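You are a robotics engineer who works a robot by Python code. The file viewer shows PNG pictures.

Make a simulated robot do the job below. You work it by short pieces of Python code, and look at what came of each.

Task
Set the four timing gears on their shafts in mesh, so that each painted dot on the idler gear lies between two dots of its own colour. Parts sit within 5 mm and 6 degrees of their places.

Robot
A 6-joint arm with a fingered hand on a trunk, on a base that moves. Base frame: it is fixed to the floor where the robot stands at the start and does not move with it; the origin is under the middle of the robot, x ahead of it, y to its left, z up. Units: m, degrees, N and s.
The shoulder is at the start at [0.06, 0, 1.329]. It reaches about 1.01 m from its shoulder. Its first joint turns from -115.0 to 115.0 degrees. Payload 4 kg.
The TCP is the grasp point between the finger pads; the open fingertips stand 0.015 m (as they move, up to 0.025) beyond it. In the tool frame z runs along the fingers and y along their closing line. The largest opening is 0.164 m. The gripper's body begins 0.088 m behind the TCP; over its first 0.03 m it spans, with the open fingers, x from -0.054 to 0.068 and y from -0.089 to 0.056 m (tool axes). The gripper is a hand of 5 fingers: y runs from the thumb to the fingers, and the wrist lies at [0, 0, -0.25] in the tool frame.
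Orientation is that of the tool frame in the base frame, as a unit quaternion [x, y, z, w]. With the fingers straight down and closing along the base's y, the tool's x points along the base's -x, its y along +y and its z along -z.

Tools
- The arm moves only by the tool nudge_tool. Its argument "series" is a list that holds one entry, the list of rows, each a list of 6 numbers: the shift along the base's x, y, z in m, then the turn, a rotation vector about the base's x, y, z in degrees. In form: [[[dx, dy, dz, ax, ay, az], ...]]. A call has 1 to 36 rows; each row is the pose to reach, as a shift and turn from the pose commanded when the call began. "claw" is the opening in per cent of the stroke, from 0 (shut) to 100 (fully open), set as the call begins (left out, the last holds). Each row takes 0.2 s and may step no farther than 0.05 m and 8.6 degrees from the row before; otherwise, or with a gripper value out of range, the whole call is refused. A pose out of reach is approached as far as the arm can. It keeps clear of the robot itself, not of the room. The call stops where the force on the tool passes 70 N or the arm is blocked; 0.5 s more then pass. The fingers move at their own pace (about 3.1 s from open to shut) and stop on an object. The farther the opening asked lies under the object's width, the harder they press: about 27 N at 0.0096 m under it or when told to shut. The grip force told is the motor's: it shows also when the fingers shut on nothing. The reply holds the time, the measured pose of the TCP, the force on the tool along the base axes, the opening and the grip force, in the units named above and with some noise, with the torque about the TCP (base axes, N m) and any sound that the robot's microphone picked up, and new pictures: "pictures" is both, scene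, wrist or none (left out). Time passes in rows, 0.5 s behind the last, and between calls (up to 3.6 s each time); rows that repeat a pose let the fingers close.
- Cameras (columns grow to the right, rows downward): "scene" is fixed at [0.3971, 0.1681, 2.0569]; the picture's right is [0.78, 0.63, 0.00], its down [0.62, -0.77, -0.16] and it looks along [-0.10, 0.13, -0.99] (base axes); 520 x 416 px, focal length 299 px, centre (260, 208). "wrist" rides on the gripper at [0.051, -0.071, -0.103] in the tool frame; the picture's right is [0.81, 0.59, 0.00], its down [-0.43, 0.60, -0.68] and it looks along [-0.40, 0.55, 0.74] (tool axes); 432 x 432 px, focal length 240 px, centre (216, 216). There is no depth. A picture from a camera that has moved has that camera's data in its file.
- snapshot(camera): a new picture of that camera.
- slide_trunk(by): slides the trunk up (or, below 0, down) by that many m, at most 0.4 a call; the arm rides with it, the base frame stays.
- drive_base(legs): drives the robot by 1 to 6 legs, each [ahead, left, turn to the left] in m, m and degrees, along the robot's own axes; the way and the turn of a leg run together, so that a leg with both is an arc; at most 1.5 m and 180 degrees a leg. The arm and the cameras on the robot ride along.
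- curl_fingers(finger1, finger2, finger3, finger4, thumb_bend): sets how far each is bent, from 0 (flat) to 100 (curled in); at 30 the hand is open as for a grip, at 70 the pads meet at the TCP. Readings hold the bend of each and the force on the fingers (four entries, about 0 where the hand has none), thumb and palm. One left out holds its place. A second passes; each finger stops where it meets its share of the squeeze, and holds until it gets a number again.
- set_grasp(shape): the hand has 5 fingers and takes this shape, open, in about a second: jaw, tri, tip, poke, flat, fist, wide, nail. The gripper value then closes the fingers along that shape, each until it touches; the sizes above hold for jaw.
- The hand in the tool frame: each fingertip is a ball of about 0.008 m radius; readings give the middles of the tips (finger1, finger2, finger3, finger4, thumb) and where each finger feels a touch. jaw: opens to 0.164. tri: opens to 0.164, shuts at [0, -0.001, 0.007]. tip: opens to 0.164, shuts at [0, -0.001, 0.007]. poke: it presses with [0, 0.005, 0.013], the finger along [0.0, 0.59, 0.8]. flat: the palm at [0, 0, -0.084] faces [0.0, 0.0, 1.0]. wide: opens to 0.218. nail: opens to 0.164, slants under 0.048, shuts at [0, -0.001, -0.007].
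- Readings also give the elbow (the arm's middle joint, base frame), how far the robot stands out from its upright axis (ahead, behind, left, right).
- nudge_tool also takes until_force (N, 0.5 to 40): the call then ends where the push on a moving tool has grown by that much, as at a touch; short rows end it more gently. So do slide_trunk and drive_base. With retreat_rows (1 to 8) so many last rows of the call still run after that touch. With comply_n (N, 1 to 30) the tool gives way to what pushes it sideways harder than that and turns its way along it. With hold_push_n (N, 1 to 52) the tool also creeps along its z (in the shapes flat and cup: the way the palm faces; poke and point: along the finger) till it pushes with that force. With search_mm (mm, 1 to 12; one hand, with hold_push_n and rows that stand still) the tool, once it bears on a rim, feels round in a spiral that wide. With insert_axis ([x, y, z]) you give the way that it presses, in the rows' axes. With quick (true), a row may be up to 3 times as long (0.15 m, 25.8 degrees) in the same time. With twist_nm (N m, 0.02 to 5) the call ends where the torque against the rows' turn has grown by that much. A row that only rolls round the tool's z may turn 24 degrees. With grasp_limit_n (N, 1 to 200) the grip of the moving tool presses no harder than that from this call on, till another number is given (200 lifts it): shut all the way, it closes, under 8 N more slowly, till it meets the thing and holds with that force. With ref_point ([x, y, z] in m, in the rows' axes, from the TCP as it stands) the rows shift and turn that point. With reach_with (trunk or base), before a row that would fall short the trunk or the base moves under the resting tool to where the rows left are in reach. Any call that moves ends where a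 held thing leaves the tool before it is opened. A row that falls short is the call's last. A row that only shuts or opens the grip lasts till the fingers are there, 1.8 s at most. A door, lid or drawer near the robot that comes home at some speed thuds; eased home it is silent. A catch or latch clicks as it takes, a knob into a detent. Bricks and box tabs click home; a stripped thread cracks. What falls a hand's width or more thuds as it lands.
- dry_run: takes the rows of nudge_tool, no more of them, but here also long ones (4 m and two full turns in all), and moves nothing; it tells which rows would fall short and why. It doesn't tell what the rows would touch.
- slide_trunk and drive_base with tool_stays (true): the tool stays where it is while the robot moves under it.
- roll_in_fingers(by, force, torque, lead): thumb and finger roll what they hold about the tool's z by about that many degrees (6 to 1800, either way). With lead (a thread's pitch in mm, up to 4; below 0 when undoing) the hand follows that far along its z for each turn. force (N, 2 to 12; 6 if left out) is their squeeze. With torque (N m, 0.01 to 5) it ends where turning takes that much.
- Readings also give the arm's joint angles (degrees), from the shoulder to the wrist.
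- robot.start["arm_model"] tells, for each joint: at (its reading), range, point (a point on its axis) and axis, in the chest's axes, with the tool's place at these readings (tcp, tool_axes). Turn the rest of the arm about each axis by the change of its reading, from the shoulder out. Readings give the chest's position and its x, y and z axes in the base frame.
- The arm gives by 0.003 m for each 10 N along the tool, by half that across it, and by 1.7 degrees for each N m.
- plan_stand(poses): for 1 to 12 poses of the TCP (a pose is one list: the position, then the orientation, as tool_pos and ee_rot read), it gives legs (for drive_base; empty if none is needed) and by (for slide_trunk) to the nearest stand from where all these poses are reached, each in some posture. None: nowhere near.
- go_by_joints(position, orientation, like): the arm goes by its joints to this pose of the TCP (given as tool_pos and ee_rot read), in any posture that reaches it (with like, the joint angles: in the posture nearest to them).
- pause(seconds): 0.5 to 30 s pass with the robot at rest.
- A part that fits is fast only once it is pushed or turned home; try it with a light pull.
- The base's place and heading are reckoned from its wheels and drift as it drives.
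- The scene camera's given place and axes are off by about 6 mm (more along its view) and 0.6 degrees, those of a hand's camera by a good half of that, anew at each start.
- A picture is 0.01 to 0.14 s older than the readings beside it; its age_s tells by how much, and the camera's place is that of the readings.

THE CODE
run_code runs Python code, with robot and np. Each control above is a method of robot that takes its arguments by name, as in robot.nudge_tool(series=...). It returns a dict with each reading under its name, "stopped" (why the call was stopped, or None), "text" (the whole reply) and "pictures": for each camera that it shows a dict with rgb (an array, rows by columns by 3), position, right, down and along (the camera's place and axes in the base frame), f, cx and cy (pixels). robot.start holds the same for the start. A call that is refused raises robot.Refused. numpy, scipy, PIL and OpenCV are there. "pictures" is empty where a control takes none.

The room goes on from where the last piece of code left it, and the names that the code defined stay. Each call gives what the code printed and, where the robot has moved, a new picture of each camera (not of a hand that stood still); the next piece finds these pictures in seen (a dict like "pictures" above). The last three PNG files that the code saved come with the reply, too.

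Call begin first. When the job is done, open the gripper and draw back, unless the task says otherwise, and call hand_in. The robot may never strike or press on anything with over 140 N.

Request:
begin()

```text
The code runs in /workdir/runs/start0.
clock: 0.0
tool_pos: [0.506, -0.0513, 1.2144]
ee_rot: [0.0, 1.0, -0.001, 0.0]
wrist_force: [0.2, -0.2, 0.5]
torque: [-0.02, 0.0, 0.02]
width: 0.164
finger_force: 0.1
shape: jaw
bend: [30.0, 30.0, 30.0, 30.0, 30.0]
finger forces: [0.1, 0.1, 0.0, 0.1, 0.0, 0.1]
fingertips: [[0.0851, -0.0274, 0.0071], [0.0526, 0.0728, 0.0065], [-0.0539, 0.0726, 0.0074], [-0.0859, -0.0277, 0.0076], [0.0003, -0.09, 0.007]]
joint angles: [6.7, 9.8, 0.0, 116.3, 0.0, 53.9, -96.7]
elbow: [0.1561, -0.0131, 1.6685]
trunk travel left (down, up): [-0.857, 0.133]
robot x, y, heading: [-0.0009, 0.0015, 0.0]
stands out: [0.602, 0.308, 0.308, 0.308]
chest position: [0.0009, 0.0009, 1.3292]
chest axes: [[1.0, 0.0, -0.0005], [0.0, 1.0, -0.0003], [0.0005, 0.0003, 1.0]]
at 0 s; pictures: scene, wrist
```

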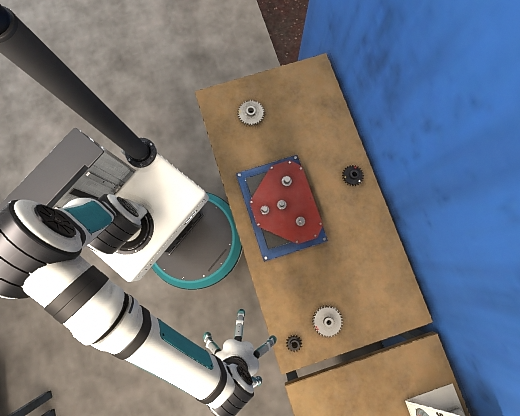

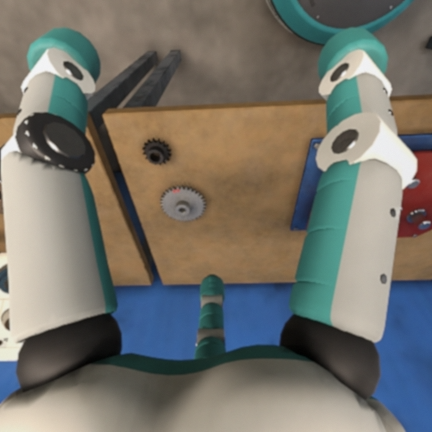

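```python
import json, numpy as np, cv2
from PIL import Image
s=robot.start
print([k for k in s.keys()])
for k in s:
    if k not in('pictures','text'): print(k, s[k])
for c,p in s['pictures'].items():
    print(c,{k:v for k,v in p.items() if k!='rgb'})
im=s['pictures']['scene']['rgb']
Image.fromarray(im[60:380,180:440]).resize((1040,1280),Image.LANCZOS).save('a.png')
im=s['pictures']['wrist']['rgb']
Image.fromarray(im[120:240,120:240]).resize((960,960),Image.LANCZOS).save('b.png')
```

```text
['stopped', 'text', 'clock', 'tool_pos', 'ee_rot', 'wrist_force', 'torque', 'width', 'finger_force', 'shape', 'bend', 'finger forces', 'fingertips', 'joint angles', 'elbow', 'trunk travel left (down, up)', 'robot x, y, heading', 'stands out', 'chest position', 'chest axes', 'pictures', 'arm_model']
stopped None
clock 0.0
tool_pos [0.506, -0.0513, 1.2144]
ee_rot [0.0, 1.0, -0.001, 0.0]
wrist_force [0.2, -0.2, 0.5]
torque [-0.02, 0.0, 0.02]
width 0.164
finger_force 0.1
shape jaw
bend [30.0, 30.0, 30.0, 30.0, 30.0]
finger forces [0.1, 0.1, 0.0, 0.1, 0.0, 0.1]
fingertips [[0.0851, -0.0274, 0.0071], [0.0526, 0.0728, 0.0065], [-0.0539, 0.0726, 0.0074], [-0.0859, -0.0277, 0.0076], [0.0003, -0.09, 0.007]]
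joint angles [6.7, 9.8, 0.0, 116.3, 0.0, 53.9, -96.7]
elbow [0.1561, -0.0131, 1.6685]
trunk travel left (down, up) [-0.857, 0.133]
robot x, y, heading [-0.0009, 0.0015, 0.0]
stands out [0.602, 0.308, 0.308, 0.308]
chest position [0.0009, 0.0009, 1.3292]
chest axes [[1.0, 0.0, -0.0005], [0.0, 1.0, -0.0003], [0.0005, 0.0003, 1.0]]
arm_model {'at': [6.73, 9.81, 0.0, 116.25, -0.01, 53.94, -96.72], 'range': [[-112.0, 112.0], [-18.0, 155.0], [0.0, 0.0], [2.0, 147.0], [-164.0, 164.0], [-81.0, 81.0], [-172.0, 172.0]], 'point': [[0.0594, -0.0004, -0.1013], [0.0593, -0.0005, -0.0013], [0.0772, -0.0026, 0.103], [0.157, -0.0121, 0.3398], [0.2836, -0.027, 0.2952], [0.5044, -0.053, 0.1334], [0.5044, -0.053, 0.0634]], 'axis': [[0.0005, 0.0003, -1.0], [0.1172, 0.9931, 0.0004], [0.0, 0.0, 0.0], [0.1172, 0.9931, 0.0004], [0.8031, -0.0945, -0.5883], [0.1171, 0.9931, 0.0003], [0.0005, 0.0002, -1.0]], 'slides': [False, False, False, False, False, False, False], 'tcp': [0.5045, -0.053, -0.1166], 'tool_axes': [[-1.0, 0.0, -0.0005], [0.0, 1.0, 0.0002], [0.0005, 0.0002, -1.0]]}
scene {'position': array([0.3971, 0.1681, 2.0569]), 'right': array([0.7765, 0.6301, 0.    ]), 'down': array([ 0.6216, -0.766 , -0.1638]), 'along': array([-0.1032,  0.1272, -0.9865]), 'f': 299.3, 'cx': 260.0, 'cy': 208.0, 'age_s': 0.032}
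wrist {'position': array([ 0.453 , -0.1225,  1.3171]), 'right': array([-8.090e-01,  5.878e-01, -6.000e-04]), 'down': array([0.4326, 0.5962, 0.6763]), 'along': array([ 0.3978,  0.5469, -0.7367]), 'f': 240.1, 'cx': 216.0, 'cy': 216.0, 'age_s': 0.036}
at 0 s; pictures: a.png, b.png
```

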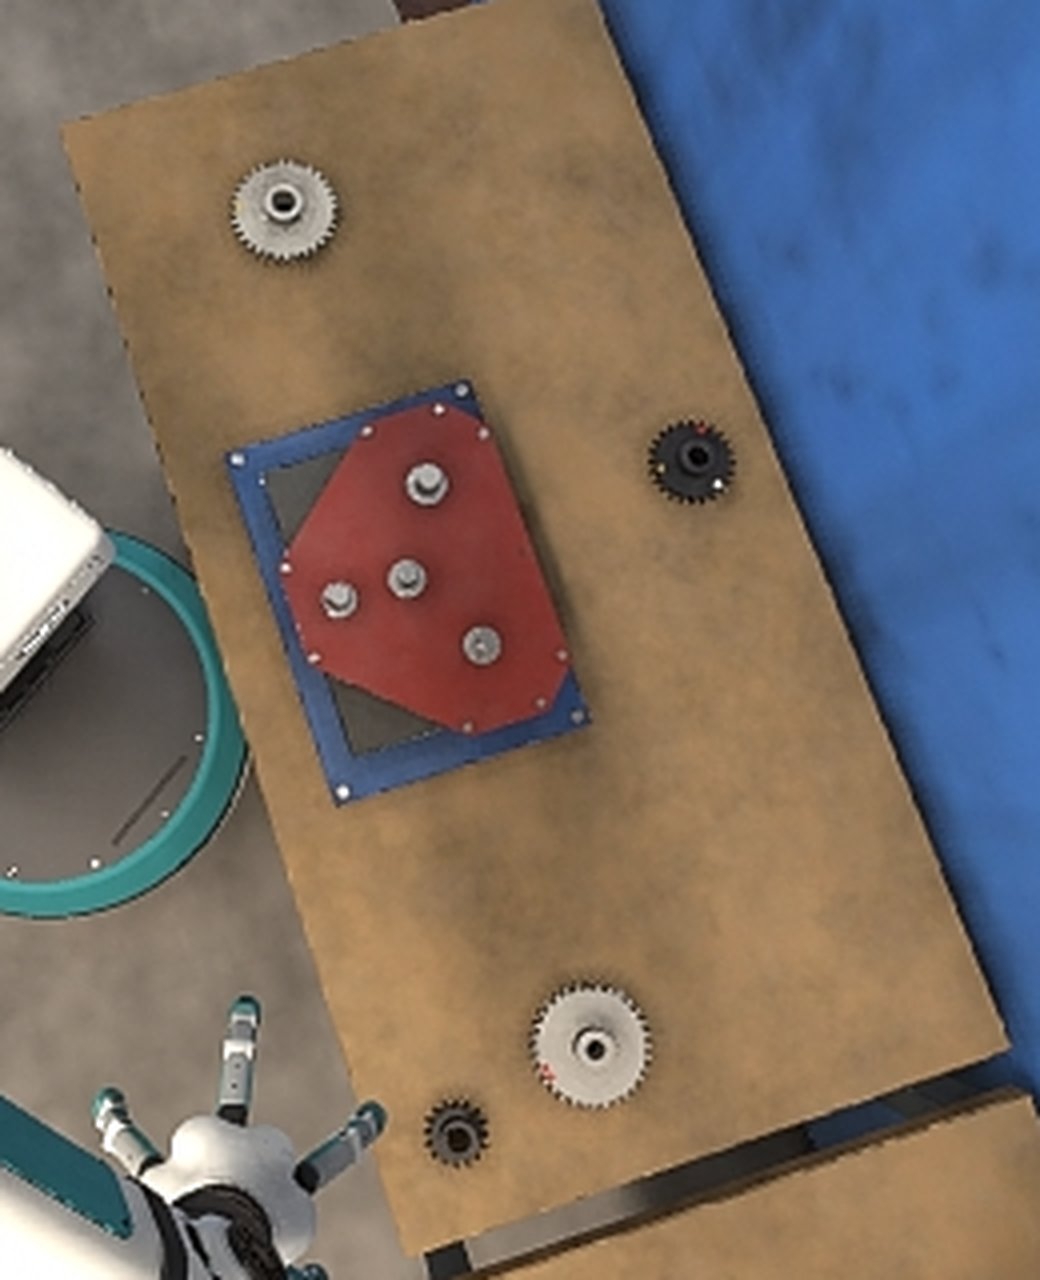

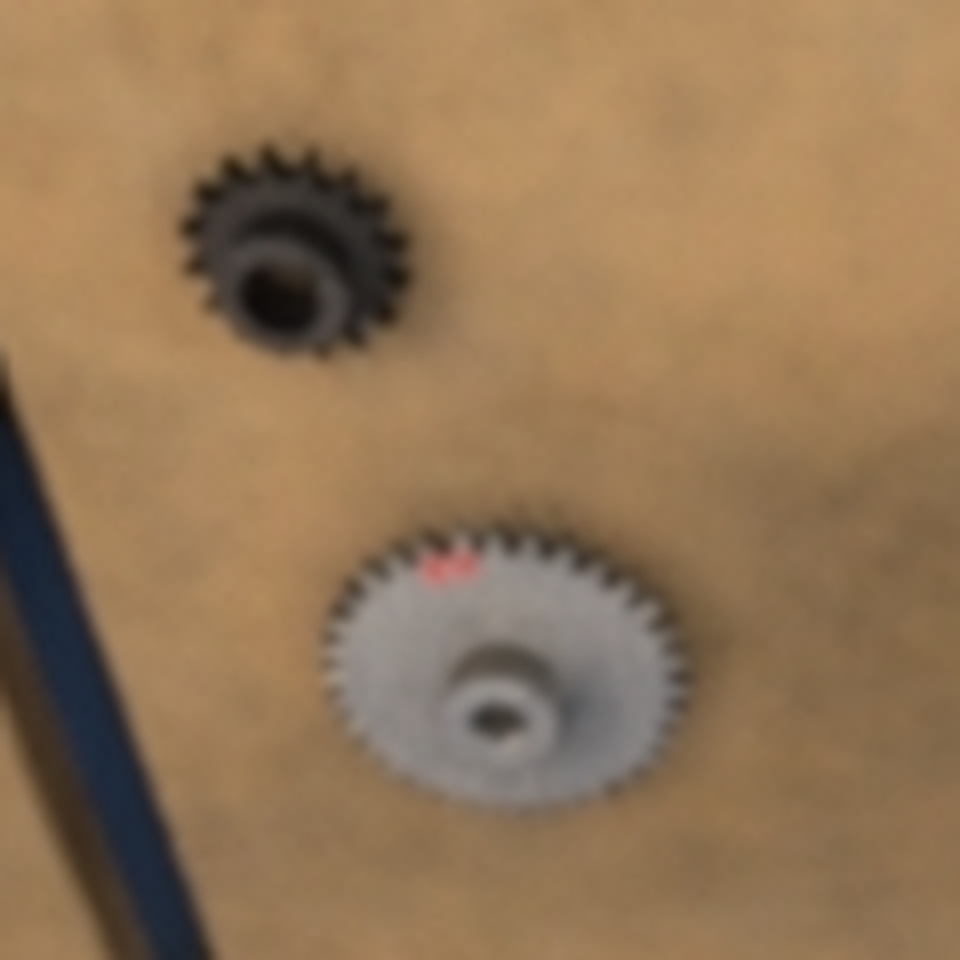

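```python
from scipy.spatial.transform import Rotation as Rot
np.set_printoptions(precision=4,suppress=True,linewidth=160)
def ray(p,u,v):
    d=np.array(p['along'])+np.array(p['right'])*(u-p['cx'])/p['f']+np.array(p['down'])*(v-p['cy'])/p['f']
    return np.array(p['position']),d/np.linalg.norm(d)
def onz(p,u,v,z):
    o,d=ray(p,u,v); return o+d*(z-o[2])/d[2]
def proj(p,X):
    X=np.asarray(X,float)-p['position']
    w=X@p['along']
    return np.stack([p['cx']+p['f']*(X@p['right'])/w,p['cy']+p['f']*(X@p['down'])/w],-1)
def tri(rs):
    A=np.zeros((3,3));b=np.zeros(3)
    for o,d in rs:
        M=np.eye(3)-np.outer(d,d);A+=M;b+=M@o
    X=np.linalg.solve(A,b)
    return X,[np.linalg.norm(np.cross(X-o,d)) for o,d in rs]
S0=s['pictures']['scene'];W0=s['pictures']['wrist']
print(tri([ray(S0,180+595/4,60+1048/4),ray(W0,120+497/8,120+720/8)]))
print(tri([ray(S0,180+457/4,60+1138/4),ray(W0,120+280/8,120+297/8)]))
print(tri([ray(S0,180+410/4,60+1256/4),ray(W0,103,112)]))
print(tri([ray(S0,180+1010/4,60+1048/4),ray(W0,163,285)]))
```

```text
(array([0.7512, 0.1454, 0.868 ]), [np.float64(0.0005397842464963243), np.float64(0.0005397842464965239)])
(array([0.6971, 0.0009, 0.8742]), [np.float64(1.011320159196382e-06), np.float64(1.0113201589824646e-06)])
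(array([ 0.7405, -0.118 ,  0.8191]), [np.float64(0.0018120965760637757), np.float64(0.0018120965760636222)])
(array([1.0734, 0.3989, 0.8368]), [np.float64(0.00033668336542475366), np.float64(0.00033668336542532894)])
at 0 s; pictures: none, as the robot has not moved
```

```python
def topview(p,x0,x1,y0,y1,z,ppm,grid=None):
    # image: x right, y up
    W=int((x1-x0)*ppm);H=int((y1-y0)*ppm)
    xs=x0+(np.arange(W)+.5)/ppm; ys=y1-(np.arange(H)+.5)/ppm
    X,Y=np.meshgrid(xs,ys)
    P=np.stack([X,Y,np.full_like(X,z)],-1)
    uv=proj(p,P).astype(np.float32)-0.5
    im=cv2.remap(np.ascontiguousarray(p['rgb']),uv[...,0],uv[...,1],cv2.INTER_CUBIC)
    if grid:
        for x in np.arange(np.ceil(x0/grid)*grid,x1,grid):
            c=int((x-x0)*ppm);cv2.line(im,(c,0),(c,12),(0,255,0),1);cv2.putText(im,'%.2f'%x,(c+2,24),0,0.45,(0,255,0),1)
        for y in np.arange(np.ceil(y0/grid)*grid,y1,grid):
            r=int((y1-y)*ppm);cv2.line(im,(0,r),(12,r),(0,255,0),1);cv2.putText(im,'%.2f'%y,(14,r+4),0,0.45,(0,255,0),1)
    return im
Image.fromarray(topview(S0,-0.4,1.2,-0.4,1.1,0.83,700,0.1)).save('a.png')
for n,(u,v) in dict(gY=(284,203),idl=(697,457),gR=(595,1048),sm=(457,1138)).items():
    print(n,onz(S0,180+u/4,60+v/4,0.868))
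for n,(u,v) in dict(sY=(427,482),sI=(407,577),sS=(339,598),sR=(481,645)).items():
    print(n,onz(S0,180+u/4,60+v/4,0.87))
for (u,v) in [(62,124),(410,1256),(1010,1048)]: print(onz(S0,180+u/4,60+v/4,0.83))
```

```text
gY [-0.0214  0.6231  0.868 ]
idl [0.4846 0.6741 0.868 ]
gR [0.7507 0.1456 0.868 ]
sm [0.6986 0.     0.868 ]
sY [0.286  0.4783 0.87  ]
sI [0.3313 0.3882 0.87  ]
sS [0.2916 0.3284 0.87  ]
sR [0.4314 0.3807 0.87  ]
[-0.2859  0.5549  0.83  ]
[ 0.7387 -0.1169  0.83  ]
[1.0768 0.4004 0.83  ]
at 0 s; pictures: a.png
```

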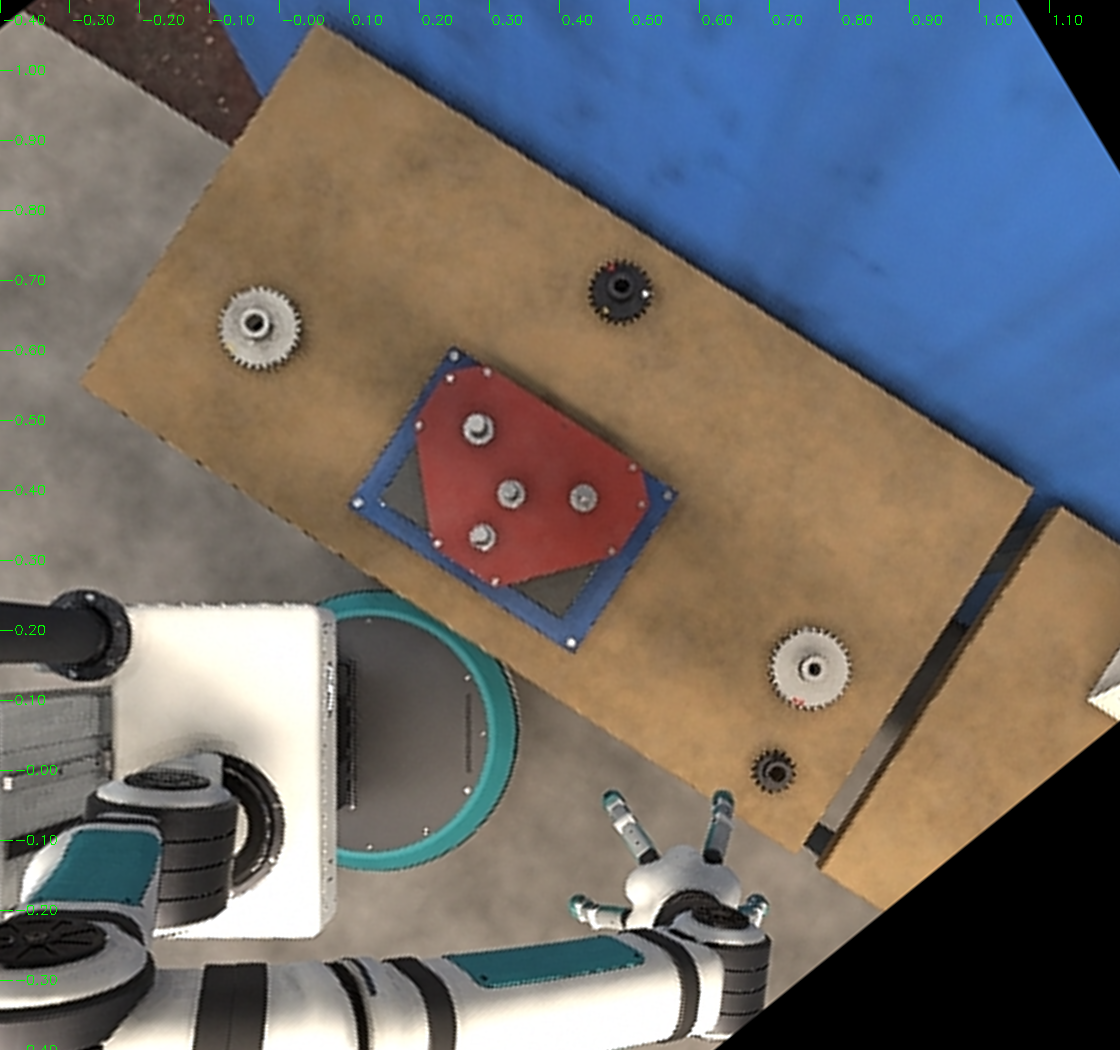

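```python
R0=Rot.from_quat([0,1,0,0])
def Ryaw(y): return Rot.from_euler('z',y,degrees=True)*R0
def yaw_of(R):
    M=(R*R0.inv()).as_matrix(); return np.degrees(np.arctan2(M[1,0]-M[0,1],M[0,0]+M[1,1]))
cmd=dict(p=np.array(s['tool_pos']),R=Rot.from_quat(s['ee_rot']))
LOG=[]
def brief(r,extra=()):
    R=Rot.from_quat(r['ee_rot']); z=R.apply([0,0,1])
    print('t',r['clock'],'p',np.array(r['tool_pos']),'yaw %.2f'%yaw_of(R),'zax',np.round(z[:2],4),'F',r['wrist_force'],'T',r['torque'],'w',r['width'],'ff',r['finger_force'],'STOP:' if r['stopped'] else '',r['stopped'] or '')
    for k in extra: print('  ',k,r.get(k))
def mkrows(p,R,step=0.035,astep=7,hold=0,minrows=1):
    dp=np.asarray(p,float)-cmd['p']; rv=(R*cmd['R'].inv()).as_rotvec(degrees=True)
    n=max(minrows,int(np.ceil(max(np.linalg.norm(dp)/step,np.linalg.norm(rv)/astep))))
    rows=[list(map(float,np.r_[dp,rv]*(i+1)/n)) for i in range(n)]
    return rows+[rows[-1]]*hold
last=s
def goto(p,R=None,step=0.035,astep=7,hold=1,quiet=False,minrows=1,**kw):
    global last
    if R is None: R=cmd['R']
    elif not isinstance(R,Rot): R=Ryaw(R)
    rows=mkrows(p,R,step,astep,hold,minrows)
    r=robot.nudge_tool(series=[rows],**kw); last=r
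    if r['stopped']:
        cmd['p']=np.array(r['tool_pos']);cmd['R']=Rot.from_quat(r['ee_rot'])
    else:
        cmd['p']=np.array(p,float);cmd['R']=R
    if not quiet: brief(r)
    return r
VIEWS=[]
def snap(tag,cam='wrist'):
    r=robot.snapshot(camera=cam)
    p=dict(r['pictures'][cam]); p['tag']=tag; p['cam']=cam
    p['tool_pos']=r.get('tool_pos');p['ee_rot']=r.get('ee_rot');p['cmdp']=cmd['p'].copy();p['cmdR']=cmd['R']
    VIEWS.append(p); return p
print(robot.dry_run(series=[mkrows([0.35,0.40,1.1],Ryaw(0))])['text'])
r=goto([0.45,0.25,1.2],0)
r=goto([0.32,0.36,1.05],0,pictures='both')
print(r['text'])
r=robot.snapshot(camera='wrist'); print(r.keys(), r['text'])
```

```text
every row is in reach
fingertips at the last pose, as now bent (base frame): [[0.264, 0.371, 1.092], [0.296, 0.472, 1.092], [0.402, 0.472, 1.092], [0.434, 0.371, 1.092], [0.349, 0.309, 1.092]]
t 3.0 p [0.4466 0.2487 1.1981] yaw 0.00 zax [ 0.    -0.002] F [-0.4, 0.8, -0.5] T [0.05, 0.02, -0.01] w 0.164 ff 0.0  
t 5.0 p [0.3169 0.361  1.05  ] yaw 0.00 zax [ 0.    -0.002] F [0.3, 0.2, 0.7] T [0.02, 0.02, -0.02] w 0.164 ff 0.0  
clock: 5.0
tool_pos: [0.3169, 0.361, 1.05]
ee_rot: [0.0, 1.0, -0.001, 0.0]
wrist_force: [0.3, 0.2, 0.7]
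torque: [0.02, 0.02, -0.02]
width: 0.164
finger_force: 0.0
shape: jaw
bend: [30.0, 30.0, 30.0, 30.0, 30.0]
finger forces: [0.0, 0.0, 0.0, 0.0, 0.0, 0.0]
fingertips: [[0.0851, -0.0274, 0.0071], [0.0526, 0.0728, 0.0065], [-0.0539, 0.0726, 0.0074], [-0.0859, -0.0277, 0.0076], [0.0003, -0.09, 0.007]]
joint angles: [-54.5, 27.5, 0.0, 121.0, -0.1, 31.5, -35.4]
elbow: [0.1744, 0.1582, 1.6236]
joints allow a turn about the tool's z of: [200.0, -130.0]
trunk travel left (down, up): [-0.857, 0.133]
robot x, y, heading: [-0.0009, 0.0015, 0.0]
stands out: [0.414, 0.308, 0.445, 0.308]
chest position: [0.0, 0.0008, 1.3284]
chest axes: [[1.0, 0.0, -0.0003], [0.0, 1.0, -0.001], [0.0003, 0.001, 1.0]]
dict_keys(['stopped', 'text', 'taken', 'pictures']) taken
at 5 s; pictures: scene, wrist
```

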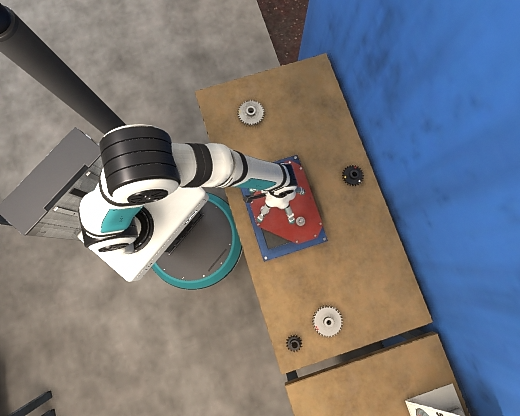

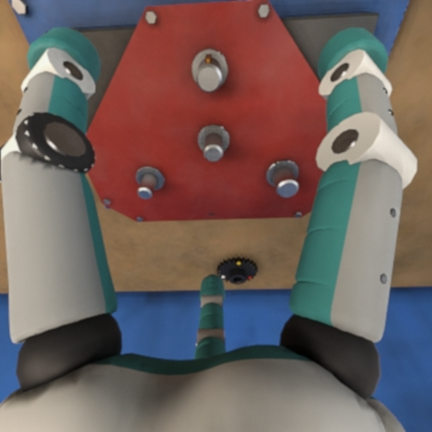

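```python
for i in range(4):
    r=robot.pause(seconds=0.5); brief(r,('chest position',)); 
p=snap('plate0'); print({k:v for k,v in p.items() if k!='rgb'})
Image.fromarray(p['rgb'][20:240,110:330]).resize((1100,1100),Image.BICUBIC).save('a.png')
```

```text
t 5.5 p [0.3171 0.3611 1.0501] yaw 0.00 zax [ 0.    -0.002] F [0.2, -0.3, 1.3] T [0.02, -0.02, 0.01] w 0.164 ff 0.0  
   chest position [-0.0001, 0.001, 1.3284]
t 6.0 p [0.3171 0.3611 1.0501] yaw 0.00 zax [ 0.    -0.002] F [0.2, 0.1, 0.0] T [0.0, 0.0, -0.01] w 0.164 ff 0.1  
   chest position [-0.0001, 0.001, 1.3284]
t 6.5 p [0.3171 0.3611 1.0501] yaw 0.00 zax [ 0.    -0.002] F [0.0, 0.7, -0.5] T [-0.02, 0.01, 0.02] w 0.164 ff 0.1  
   chest position [-0.0001, 0.001, 1.3284]
t 7.0 p [0.3171 0.3611 1.0501] yaw 0.00 zax [ 0.    -0.002] F [0.2, 0.3, -0.1] T [0.02, 0.0, -0.01] w 0.164 ff 0.0  
   chest position [-0.0001, 0.001, 1.3284]
{'position': array([0.2656, 0.2895, 1.1536]), 'right': array([-0.8084,  0.5886, -0.0006]), 'down': array([0.4338, 0.5964, 0.6754]), 'along': array([ 0.3979,  0.5457, -0.7374]), 'f': 240.1, 'cx': 216.0, 'cy': 216.0, 'age_s': 0.051, 'tag': 'plate0', 'cam': 'wrist', 'tool_pos': None, 'ee_rot': None, 'cmdp': array([0.32, 0.36, 1.05]), 'cmdR': Rotation.from_matrix(array([[-1.,  0.,  0.],
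                            [ 0.,  1.,  0.],
                            [ 0.,  0., -1.]]))}
at 7 s; pictures: scene, wrist, a.png
```

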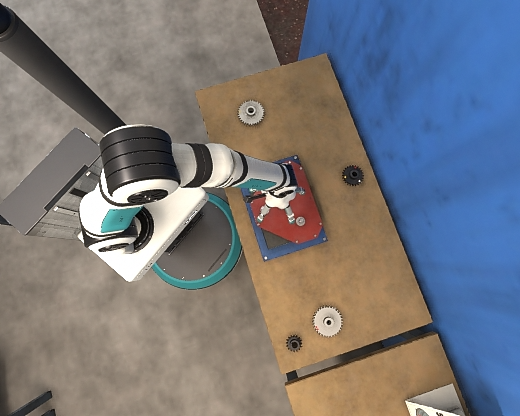

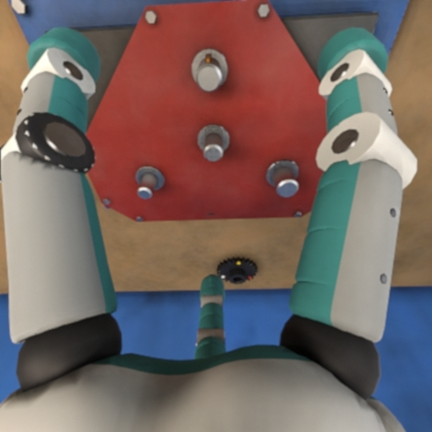

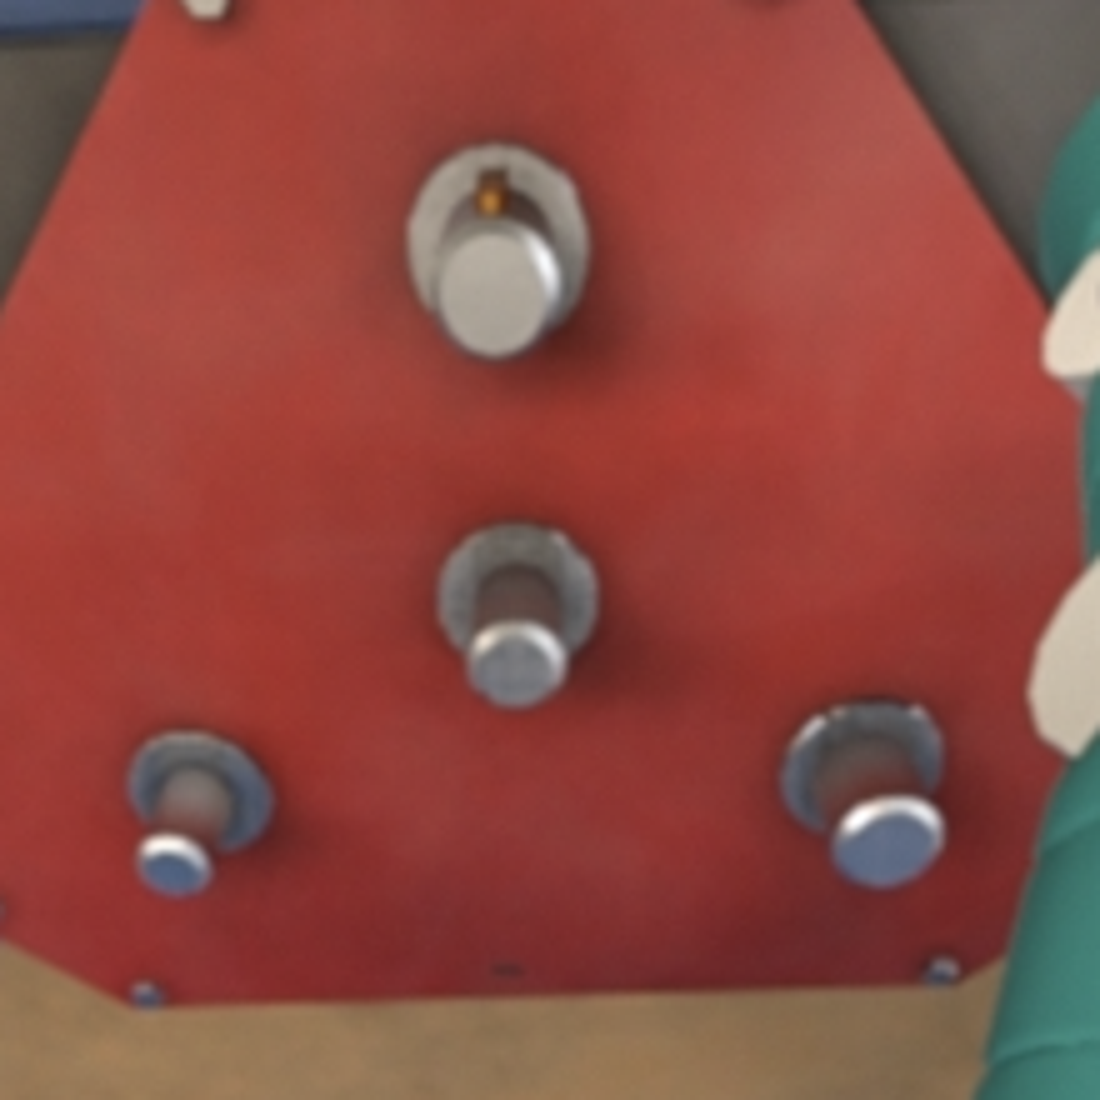

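```python
for n,(a,b) in dict(sY=((427,482),(888,840)),sI=((407,577),(517,665)),sS=((339,598),(497,290)),sR=((481,645),(175,866))).items():
    print(n,tri([ray(S0,180+a[0]/4,60+a[1]/4),ray(p,110+b[0]/5,20+b[1]/5)]))
r=goto([0.32,0.36,1.05],90)
p=snap('plate90')
r=goto([0.32,0.36,1.05],0)
r=goto([0.32,0.36,1.05],-90)
p2=snap('plate-90')
r=goto([0.32,0.36,1.05],-180)
p3=snap('plate-180')
Image.fromarray(np.hstack([p['rgb'],p2['rgb'],p3['rgb']])).save('a.png')
```

```text
sY (array([0.293 , 0.4597, 0.9407]), [np.float64(0.0003729369098945691), np.float64(0.0003729369098945379)])
sI (array([0.3343, 0.3766, 0.9416]), [np.float64(0.001840551378717788), np.float64(0.0018405513787178931)])
sS (array([0.2977, 0.3214, 0.9437]), [np.float64(0.002919331356108641), np.float64(0.0029193313561086463)])
sR (array([0.4287, 0.3722, 0.935 ]), [np.float64(0.003203911664932992), np.float64(0.0032039116649331557)])
t 10.0 p [0.3202 0.3586 1.0482] yaw 90.00 zax [ 0.0028 -0.0028] F [1.0, -0.2, -0.3] T [-0.01, 0.0, 0.0] w 0.164 ff 0.0  
t 13.4 p [0.3185 0.3606 1.0483] yaw -0.11 zax [0.006 0.002] F [0.1, 0.0, -0.4] T [-0.01, 0.01, 0.02] w 0.164 ff 0.0  
t 16.5 p [0.3194 0.3584 1.0481] yaw -89.84 zax [ 0.0028 -0.0028] F [0.3, -0.5, -0.2] T [0.01, -0.01, 0.02] w 0.164 ff 0.1  
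t 19.5 p [0.3194 0.3587 1.048 ] yaw 179.66 zax [-0.    -0.006] F [0.1, -0.2, 0.0] T [0.02, 0.03, 0.04] w 0.164 ff 0.0
at 19 s; pictures: scene, wrist, a.png
```

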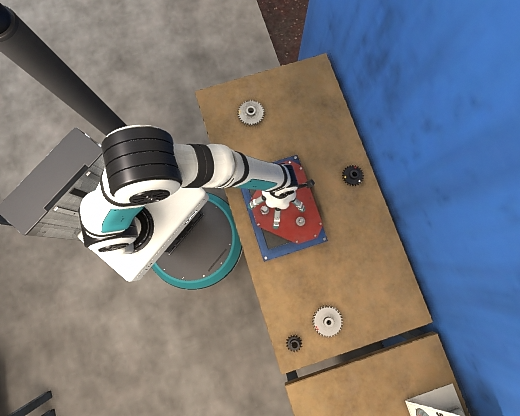

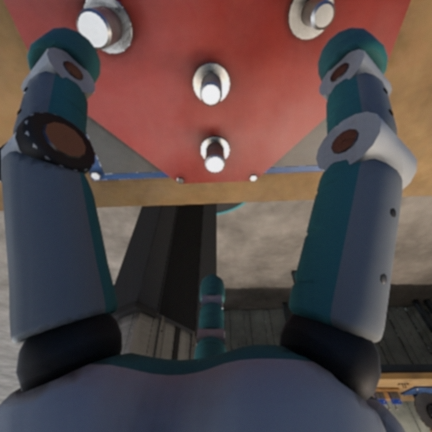

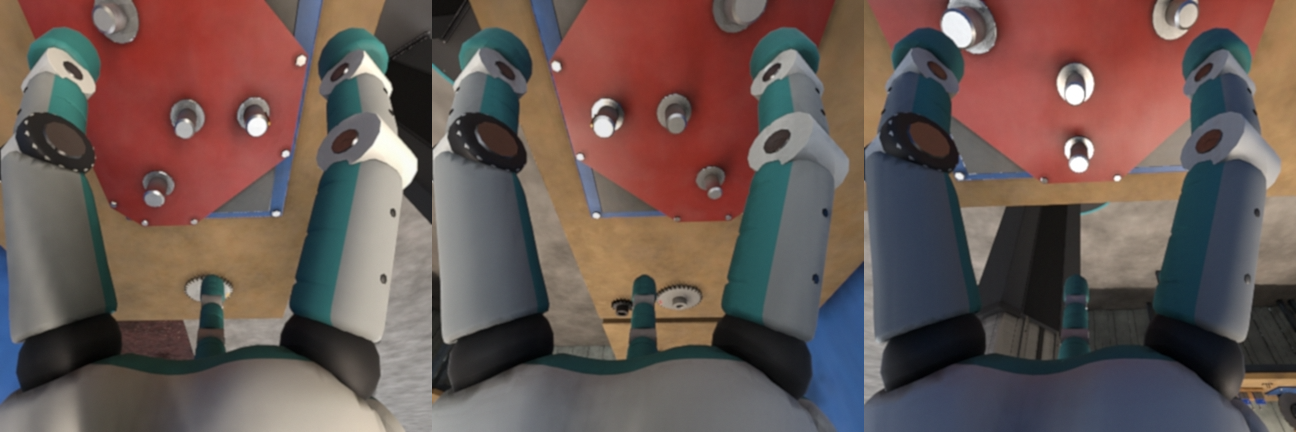

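```python
def look(p,yaw,tag,hold=3,**kw):
    r=goto(p,yaw,hold=hold,pictures='wrist',**kw)
    v=dict(r['pictures']['wrist']); v.update(tag=tag,cam='wrist',tool_pos=np.array(r['tool_pos']),ee_rot=np.array(r['ee_rot']),cmdp=cmd['p'].copy(),cmdR=cmd['R'],joints=r['joint angles'],tips=r['fingertips'])
    VIEWS.append(v); return v
PV=[]
PV.append(look([0.335,0.40,1.0],-180,'p-180'))
PV.append(look([0.335,0.38,1.0],-120,'p-120'))
PV.append(look([0.33,0.38,1.0],-60,'p-60'))
PV.append(look([0.335,0.38,1.0],0,'p0'))
PV.append(look([0.335,0.38,1.0],60,'p60'))
PV.append(look([0.335,0.38,1.0],120,'p120'))
def mosaic(ims,n):
    ims=list(ims)
    while len(ims)%n: ims.append(np.zeros_like(ims[0]))
    return np.vstack([np.hstack(ims[i:i+n]) for i in range(0,len(ims),n)])
Image.fromarray(mosaic([v['rgb'] for v in PV],3)).save('a.png')
for v in PV:
    R=Rot.from_quat(v['ee_rot']); print(R.inv().apply(v['position']-v['tool_pos']),R.inv().apply(v['along']),R.inv().apply(v['right']))
```

```text
t 20.5 p [0.3333 0.3966 0.9976] yaw 179.89 zax [-0.    -0.008] F [0.0, 0.4, 0.6] T [0.01, 0.05, 0.0] w 0.164 ff 0.1  
t 23.0 p [0.334  0.3785 0.9989] yaw -120.16 zax [ 0.0003 -0.0045] F [0.0, -1.0, -0.4] T [-0.03, -0.03, 0.02] w 0.164 ff 0.1  
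t 25.5 p [0.3284 0.3773 0.9995] yaw -59.75 zax [ 0.0017 -0.001 ] F [-1.0, -0.3, -0.3] T [0.05, 0.03, -0.02] w 0.164 ff 0.1  
t 28.4 p [0.3348 0.3797 0.9994] yaw 0.11 zax [-0.002  0.002] F [0.2, -0.2, 0.3] T [0.03, 0.04, 0.0] w 0.164 ff 0.1  
t 30.8 p [0.3347 0.3777 0.9983] yaw 60.00 zax [-0.0007 -0.0027] F [0.7, -0.9, -0.1] T [-0.01, -0.03, -0.03] w 0.164 ff 0.1  
t 33.6 p [0.3345 0.3798 0.9982] yaw 120.00 zax [-0.0013 -0.0062] F [0.0, -0.8, 0.3] T [0.04, -0.01, -0.02] w 0.164 ff 0.1  
[ 0.0514 -0.0718 -0.103 ] [-0.3985  0.548   0.7355] [0.8092 0.5875 0.0007]
[ 0.052  -0.0706 -0.1016] [-0.3959  0.5499  0.7354] [ 0.8096  0.5869 -0.003 ]
[ 0.0515 -0.0709 -0.1012] [-0.3993  0.5489  0.7343] [ 0.808   0.5892 -0.001 ]
[ 0.0535 -0.07   -0.1029] [-0.3985  0.5477  0.7358] [ 0.8086  0.5882 -0.    ]
[ 0.0512 -0.0692 -0.1042] [-0.3977  0.5474  0.7362] [0.8106 0.5856 0.0025]
[ 0.0517 -0.0683 -0.1032] [-0.4007  0.5462  0.7356] [0.8087 0.5883 0.0038]
at 34 s; pictures: scene, wrist, a.png
```

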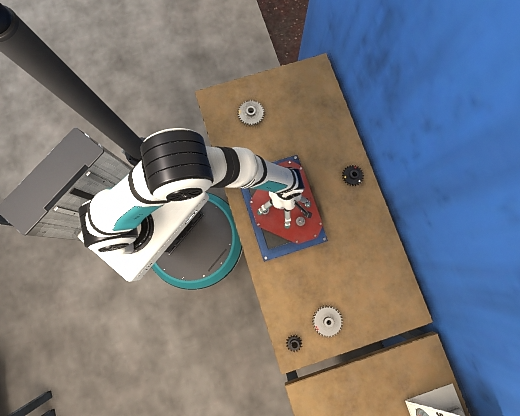

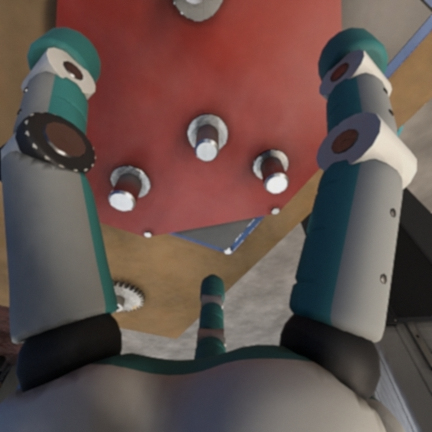

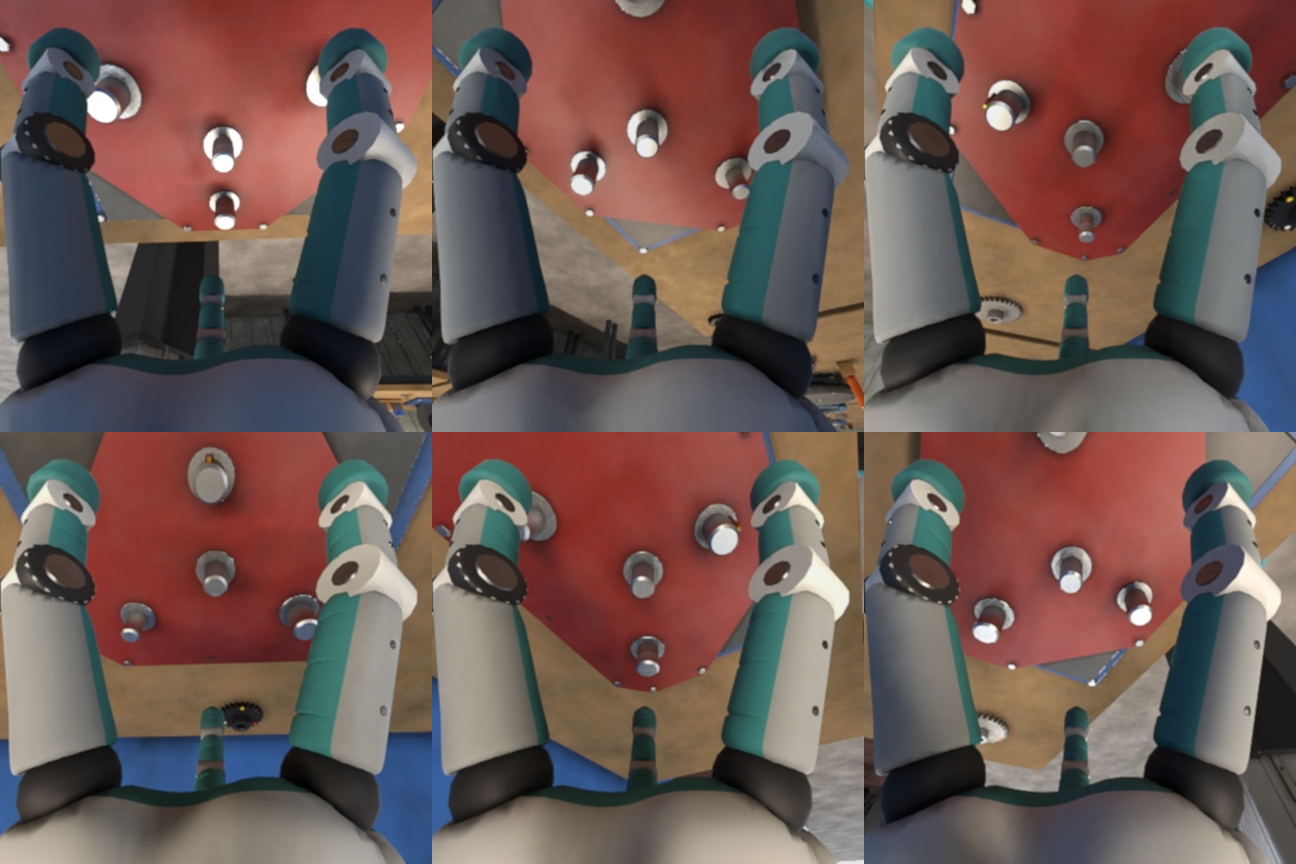

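```python
def camR(v): return Rot.from_matrix(np.array([v['right'],v['down'],v['along']]).T)
for v in VIEWS:
    Rc=camR(v)
    Rm=v['cmdR'].inv()*Rc
    print(v['tag'],v['cmdR'].inv().apply(v['position']-v['cmdp']),Rm.as_rotvec(degrees=True))
ims=[]
def crop(v,X,half=40,sc=5):
    u=proj(v,X); M=np.array([[1/sc,0,u[0]-half-0.5+0.5/sc],[0,1/sc,u[1]-half-0.5+0.5/sc]])
    return cv2.warpAffine(np.ascontiguousarray(v['rgb']),M,(2*half*sc,2*half*sc),flags=cv2.INTER_CUBIC|cv2.WARP_INVERSE_MAP)
SH=dict(Y=np.array([0.293,0.4597,0.94]),I=np.array([0.3343,0.3766,0.94]),S=np.array([0.2977,0.3214,0.94]),R=np.array([0.4287,0.3722,0.94]))
Image.fromarray(mosaic([crop(v,SH['S']-[0,0,.02]) for v in PV],3)).save('a.png')
Image.fromarray(mosaic([crop(v,SH['I']-[0,0,.02]) for v in PV],3)).save('b.png')
```

```text
plate0 [ 0.0544 -0.0705 -0.1036] [-41.0368 -13.392   34.3584]
plate90 [ 0.054  -0.0701 -0.1023] [-41.0628 -13.3294  34.315 ]
plate-90 [ 0.0506 -0.0713 -0.1007] [-41.3953 -13.4695  34.1522]
plate-180 [ 0.0493 -0.0709 -0.1007] [-41.6403 -13.294   34.7175]
p-180 [ 0.0498 -0.0691 -0.1   ] [-41.6375 -13.3327  34.4468]
p-120 [ 0.0508 -0.0708 -0.1001] [-41.4646 -13.426   34.4039]
p-60 [ 0.0499 -0.074  -0.1005] [-41.423  -13.3846  34.1401]
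p0 [ 0.0534 -0.0706 -0.1023] [-41.2744 -13.2168  34.2807]
p60 [ 0.053  -0.07   -0.1027] [-41.0264 -13.3076  34.1537]
p120 [ 0.0511 -0.0682 -0.1014] [-41.2811 -13.2803  34.3867]
at 34 s; pictures: a.png, b.png
```

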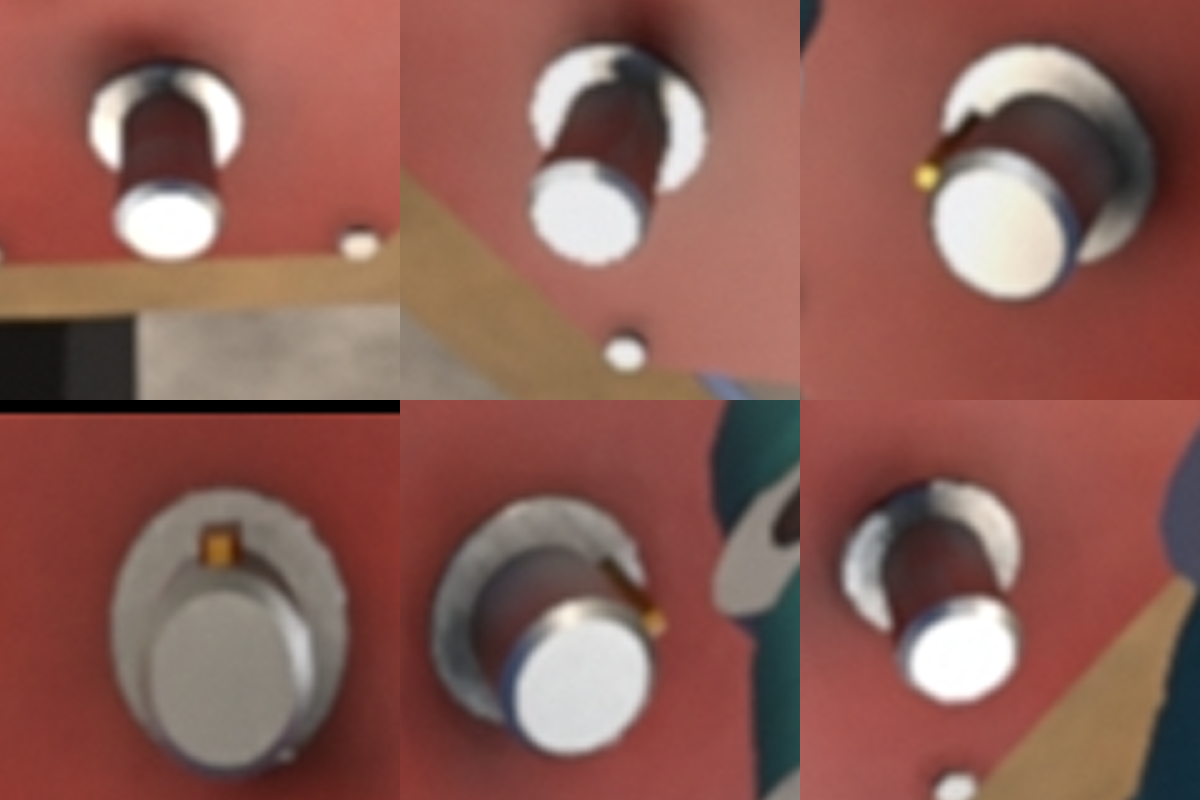

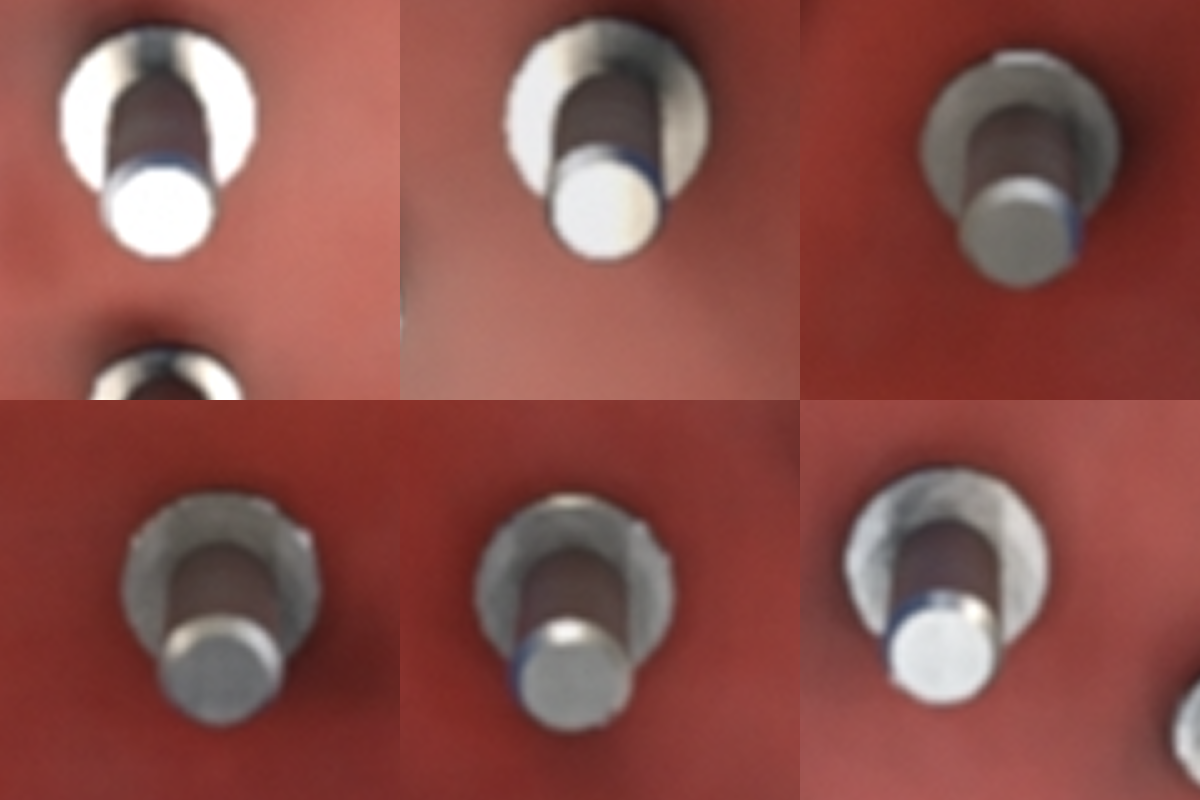

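```python
r=goto([0.45,0.30,1.05],60)
r=goto([0.698,0.001,1.02],0)
GS=[]
GS.append(look([0.698,0.001,0.93],0,'s0'))
GS.append(look([0.698,0.001,0.93],-90,'s-90'))
GS.append(look([0.698,0.001,0.93],-180,'s-180'))
Image.fromarray(mosaic([v['rgb'] for v in GS],3)).save('a.png')
Image.fromarray(mosaic([crop(v,[0.698,0.001,0.85],55,4) for v in GS],3)).save('b.png')
```

```text
t 36.0 p [0.4489 0.2997 1.0489] yaw 59.84 zax [-0.0045 -0.0003] F [0.6, 0.4, 0.4] T [-0.03, 0.01, 0.0] w 0.164 ff 0.1  
t 39.6 p [0.6974 0.0019 1.022 ] yaw 0.34 zax [-0.004 -0.002] F [0.1, 0.2, -0.1] T [-0.03, -0.01, 0.0] w 0.164 ff 0.1  
t 40.9 p [ 0.6981 -0.0004  0.9318] yaw 0.34 zax [-0.006 -0.002] F [0.3, -0.1, -0.1] T [0.01, 0.02, 0.0] w 0.164 ff 0.0  
t 44.2 p [0.6972 0.0001 0.9296] yaw -90.00 zax [0.     0.0028] F [0.1, -0.1, 0.5] T [0.01, 0.01, 0.02] w 0.164 ff 0.1  
t 47.5 p [0.6966 0.0012 0.9295] yaw 179.89 zax [-0.    -0.002] F [0.0, 0.4, -0.2] T [0.01, -0.02, 0.0] w 0.164 ff 0.0
at 48 s; pictures: scene, wrist, a.png, b.png
```

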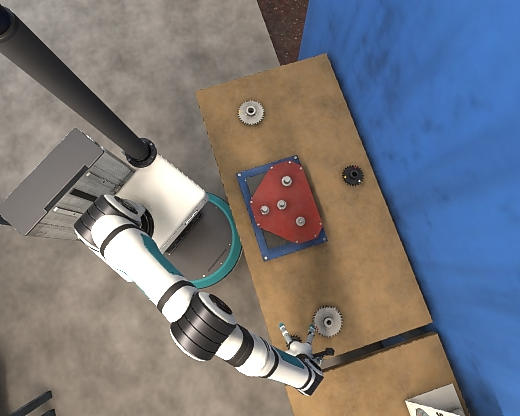

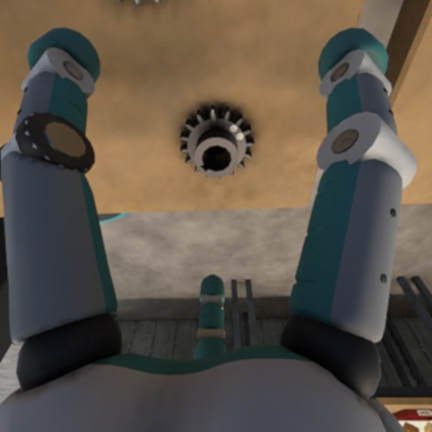

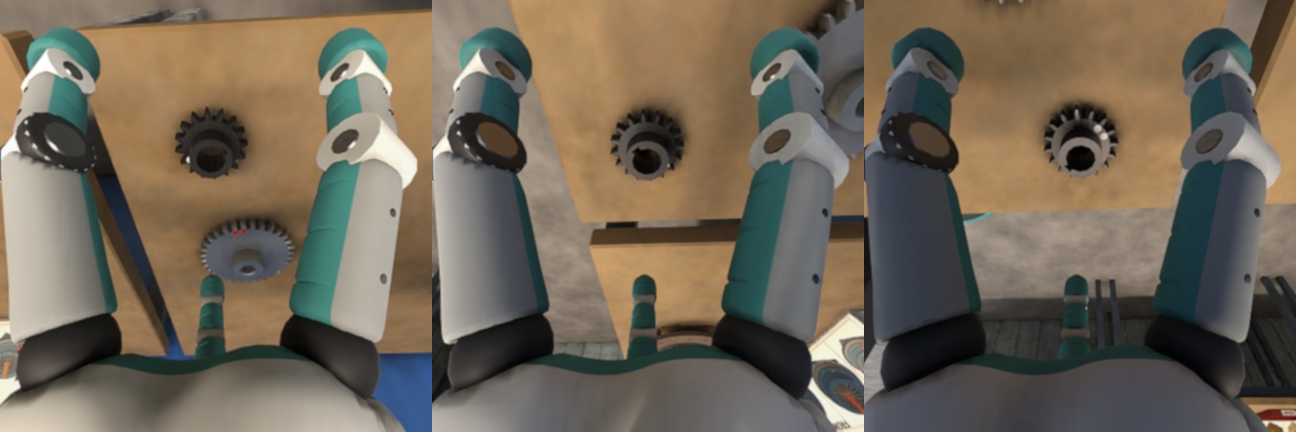

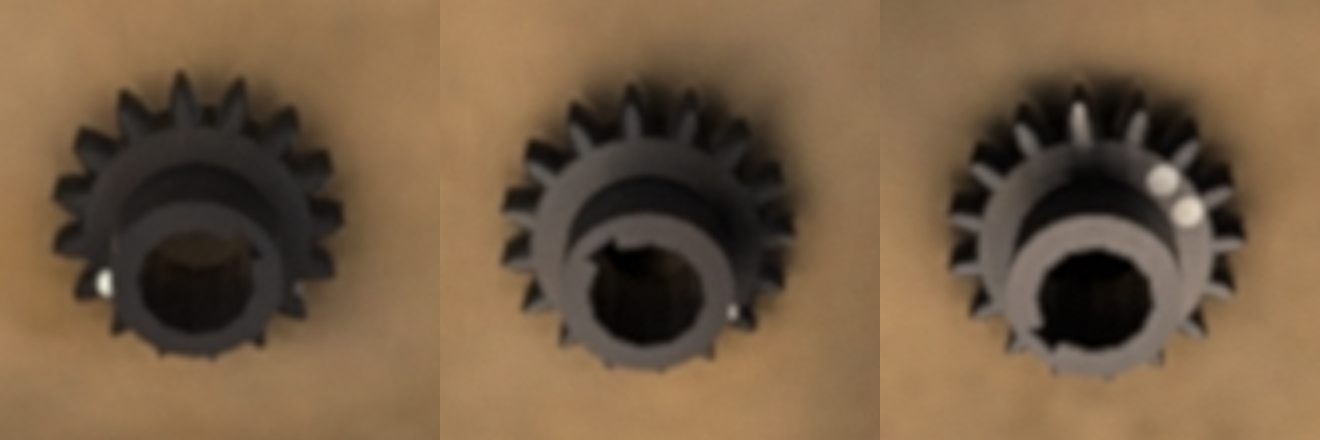

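```python
GS.append(look([0.698,0.001,0.895],-180,'s-180b'))
GS.append(look([0.698,0.001,0.895],-135,'s-135b'))
GS.append(look([0.698,0.001,0.895],-45,'s-45b'))
GS.append(look([0.698,0.001,0.895],45,'s45b'))
r=goto([0.698,0.001,0.95],45)
GR=[]
GR.append(look([0.751,0.145,0.94],45,'r45'))
GR.append(look([0.751,0.145,0.94],0,'r0'))
GR.append(look([0.751,0.145,0.94],-90,'r-90'))
GR.append(look([0.751,0.145,0.94],-180,'r-180'))
Image.fromarray(mosaic([crop(v,[0.698,0.001,0.85],60,5) for v in GS[3:]],2)).save('a.png')
Image.fromarray(mosaic([crop(v,[0.751,0.145,0.85],80,4) for v in GR],2)).save('b.png')
```

```text
t 48.6 p [0.6956 0.0006 0.8914] yaw 179.89 zax [-0.    -0.002] F [0.2, 0.7, 0.3] T [0.0, 0.02, 0.02] w 0.164 ff 0.1  
t 50.8 p [0.696  0.0006 0.8941] yaw -135.23 zax [0. 0.] F [-0.5, -0.2, -0.1] T [0.01, -0.01, 0.01] w 0.164 ff 0.1  
t 54.1 p [ 0.6966 -0.0009  0.8943] yaw -44.92 zax [0.0004 0.0063] F [-0.1, 0.1, -0.5] T [0.01, -0.04, -0.02] w 0.164 ff 0.0  
t 57.4 p [0.696  0.0003 0.8942] yaw 44.82 zax [-0.004 -0.006] F [0.0, 0.1, 0.1] T [-0.01, -0.02, 0.0] w 0.164 ff 0.0  
t 58.3 p [ 0.6966 -0.      0.9495] yaw 44.82 zax [-0.004 -0.006] F [0.7, -0.7, 0.1] T [-0.01, 0.01, 0.01] w 0.164 ff 0.0  
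t 60.0 p [0.7493 0.1436 0.9399] yaw 44.82 zax [-0.004 -0.006] F [-0.7, -0.2, 0.5] T [0.04, 0.0, 0.02] w 0.164 ff 0.1  
t 62.1 p [0.7499 0.145  0.939 ] yaw 0.00 zax [-0.002  0.   ] F [1.6, 0.3, 0.0] T [0.02, 0.0, -0.03] w 0.164 ff 0.1  
t 65.4 p [0.7489 0.1446 0.938 ] yaw -89.84 zax [ 0.     -0.0028] F [0.0, 0.1, -0.1] T [0.03, 0.01, 0.01] w 0.164 ff 0.2  
t 68.7 p [0.7486 0.1429 0.9376] yaw 179.77 zax [-0.006  0.   ] F [-0.4, -1.0, 0.0] T [-0.03, 0.01, 0.01] w 0.164 ff 0.1
at 69 s; pictures: scene, wrist, a.png, b.png
```

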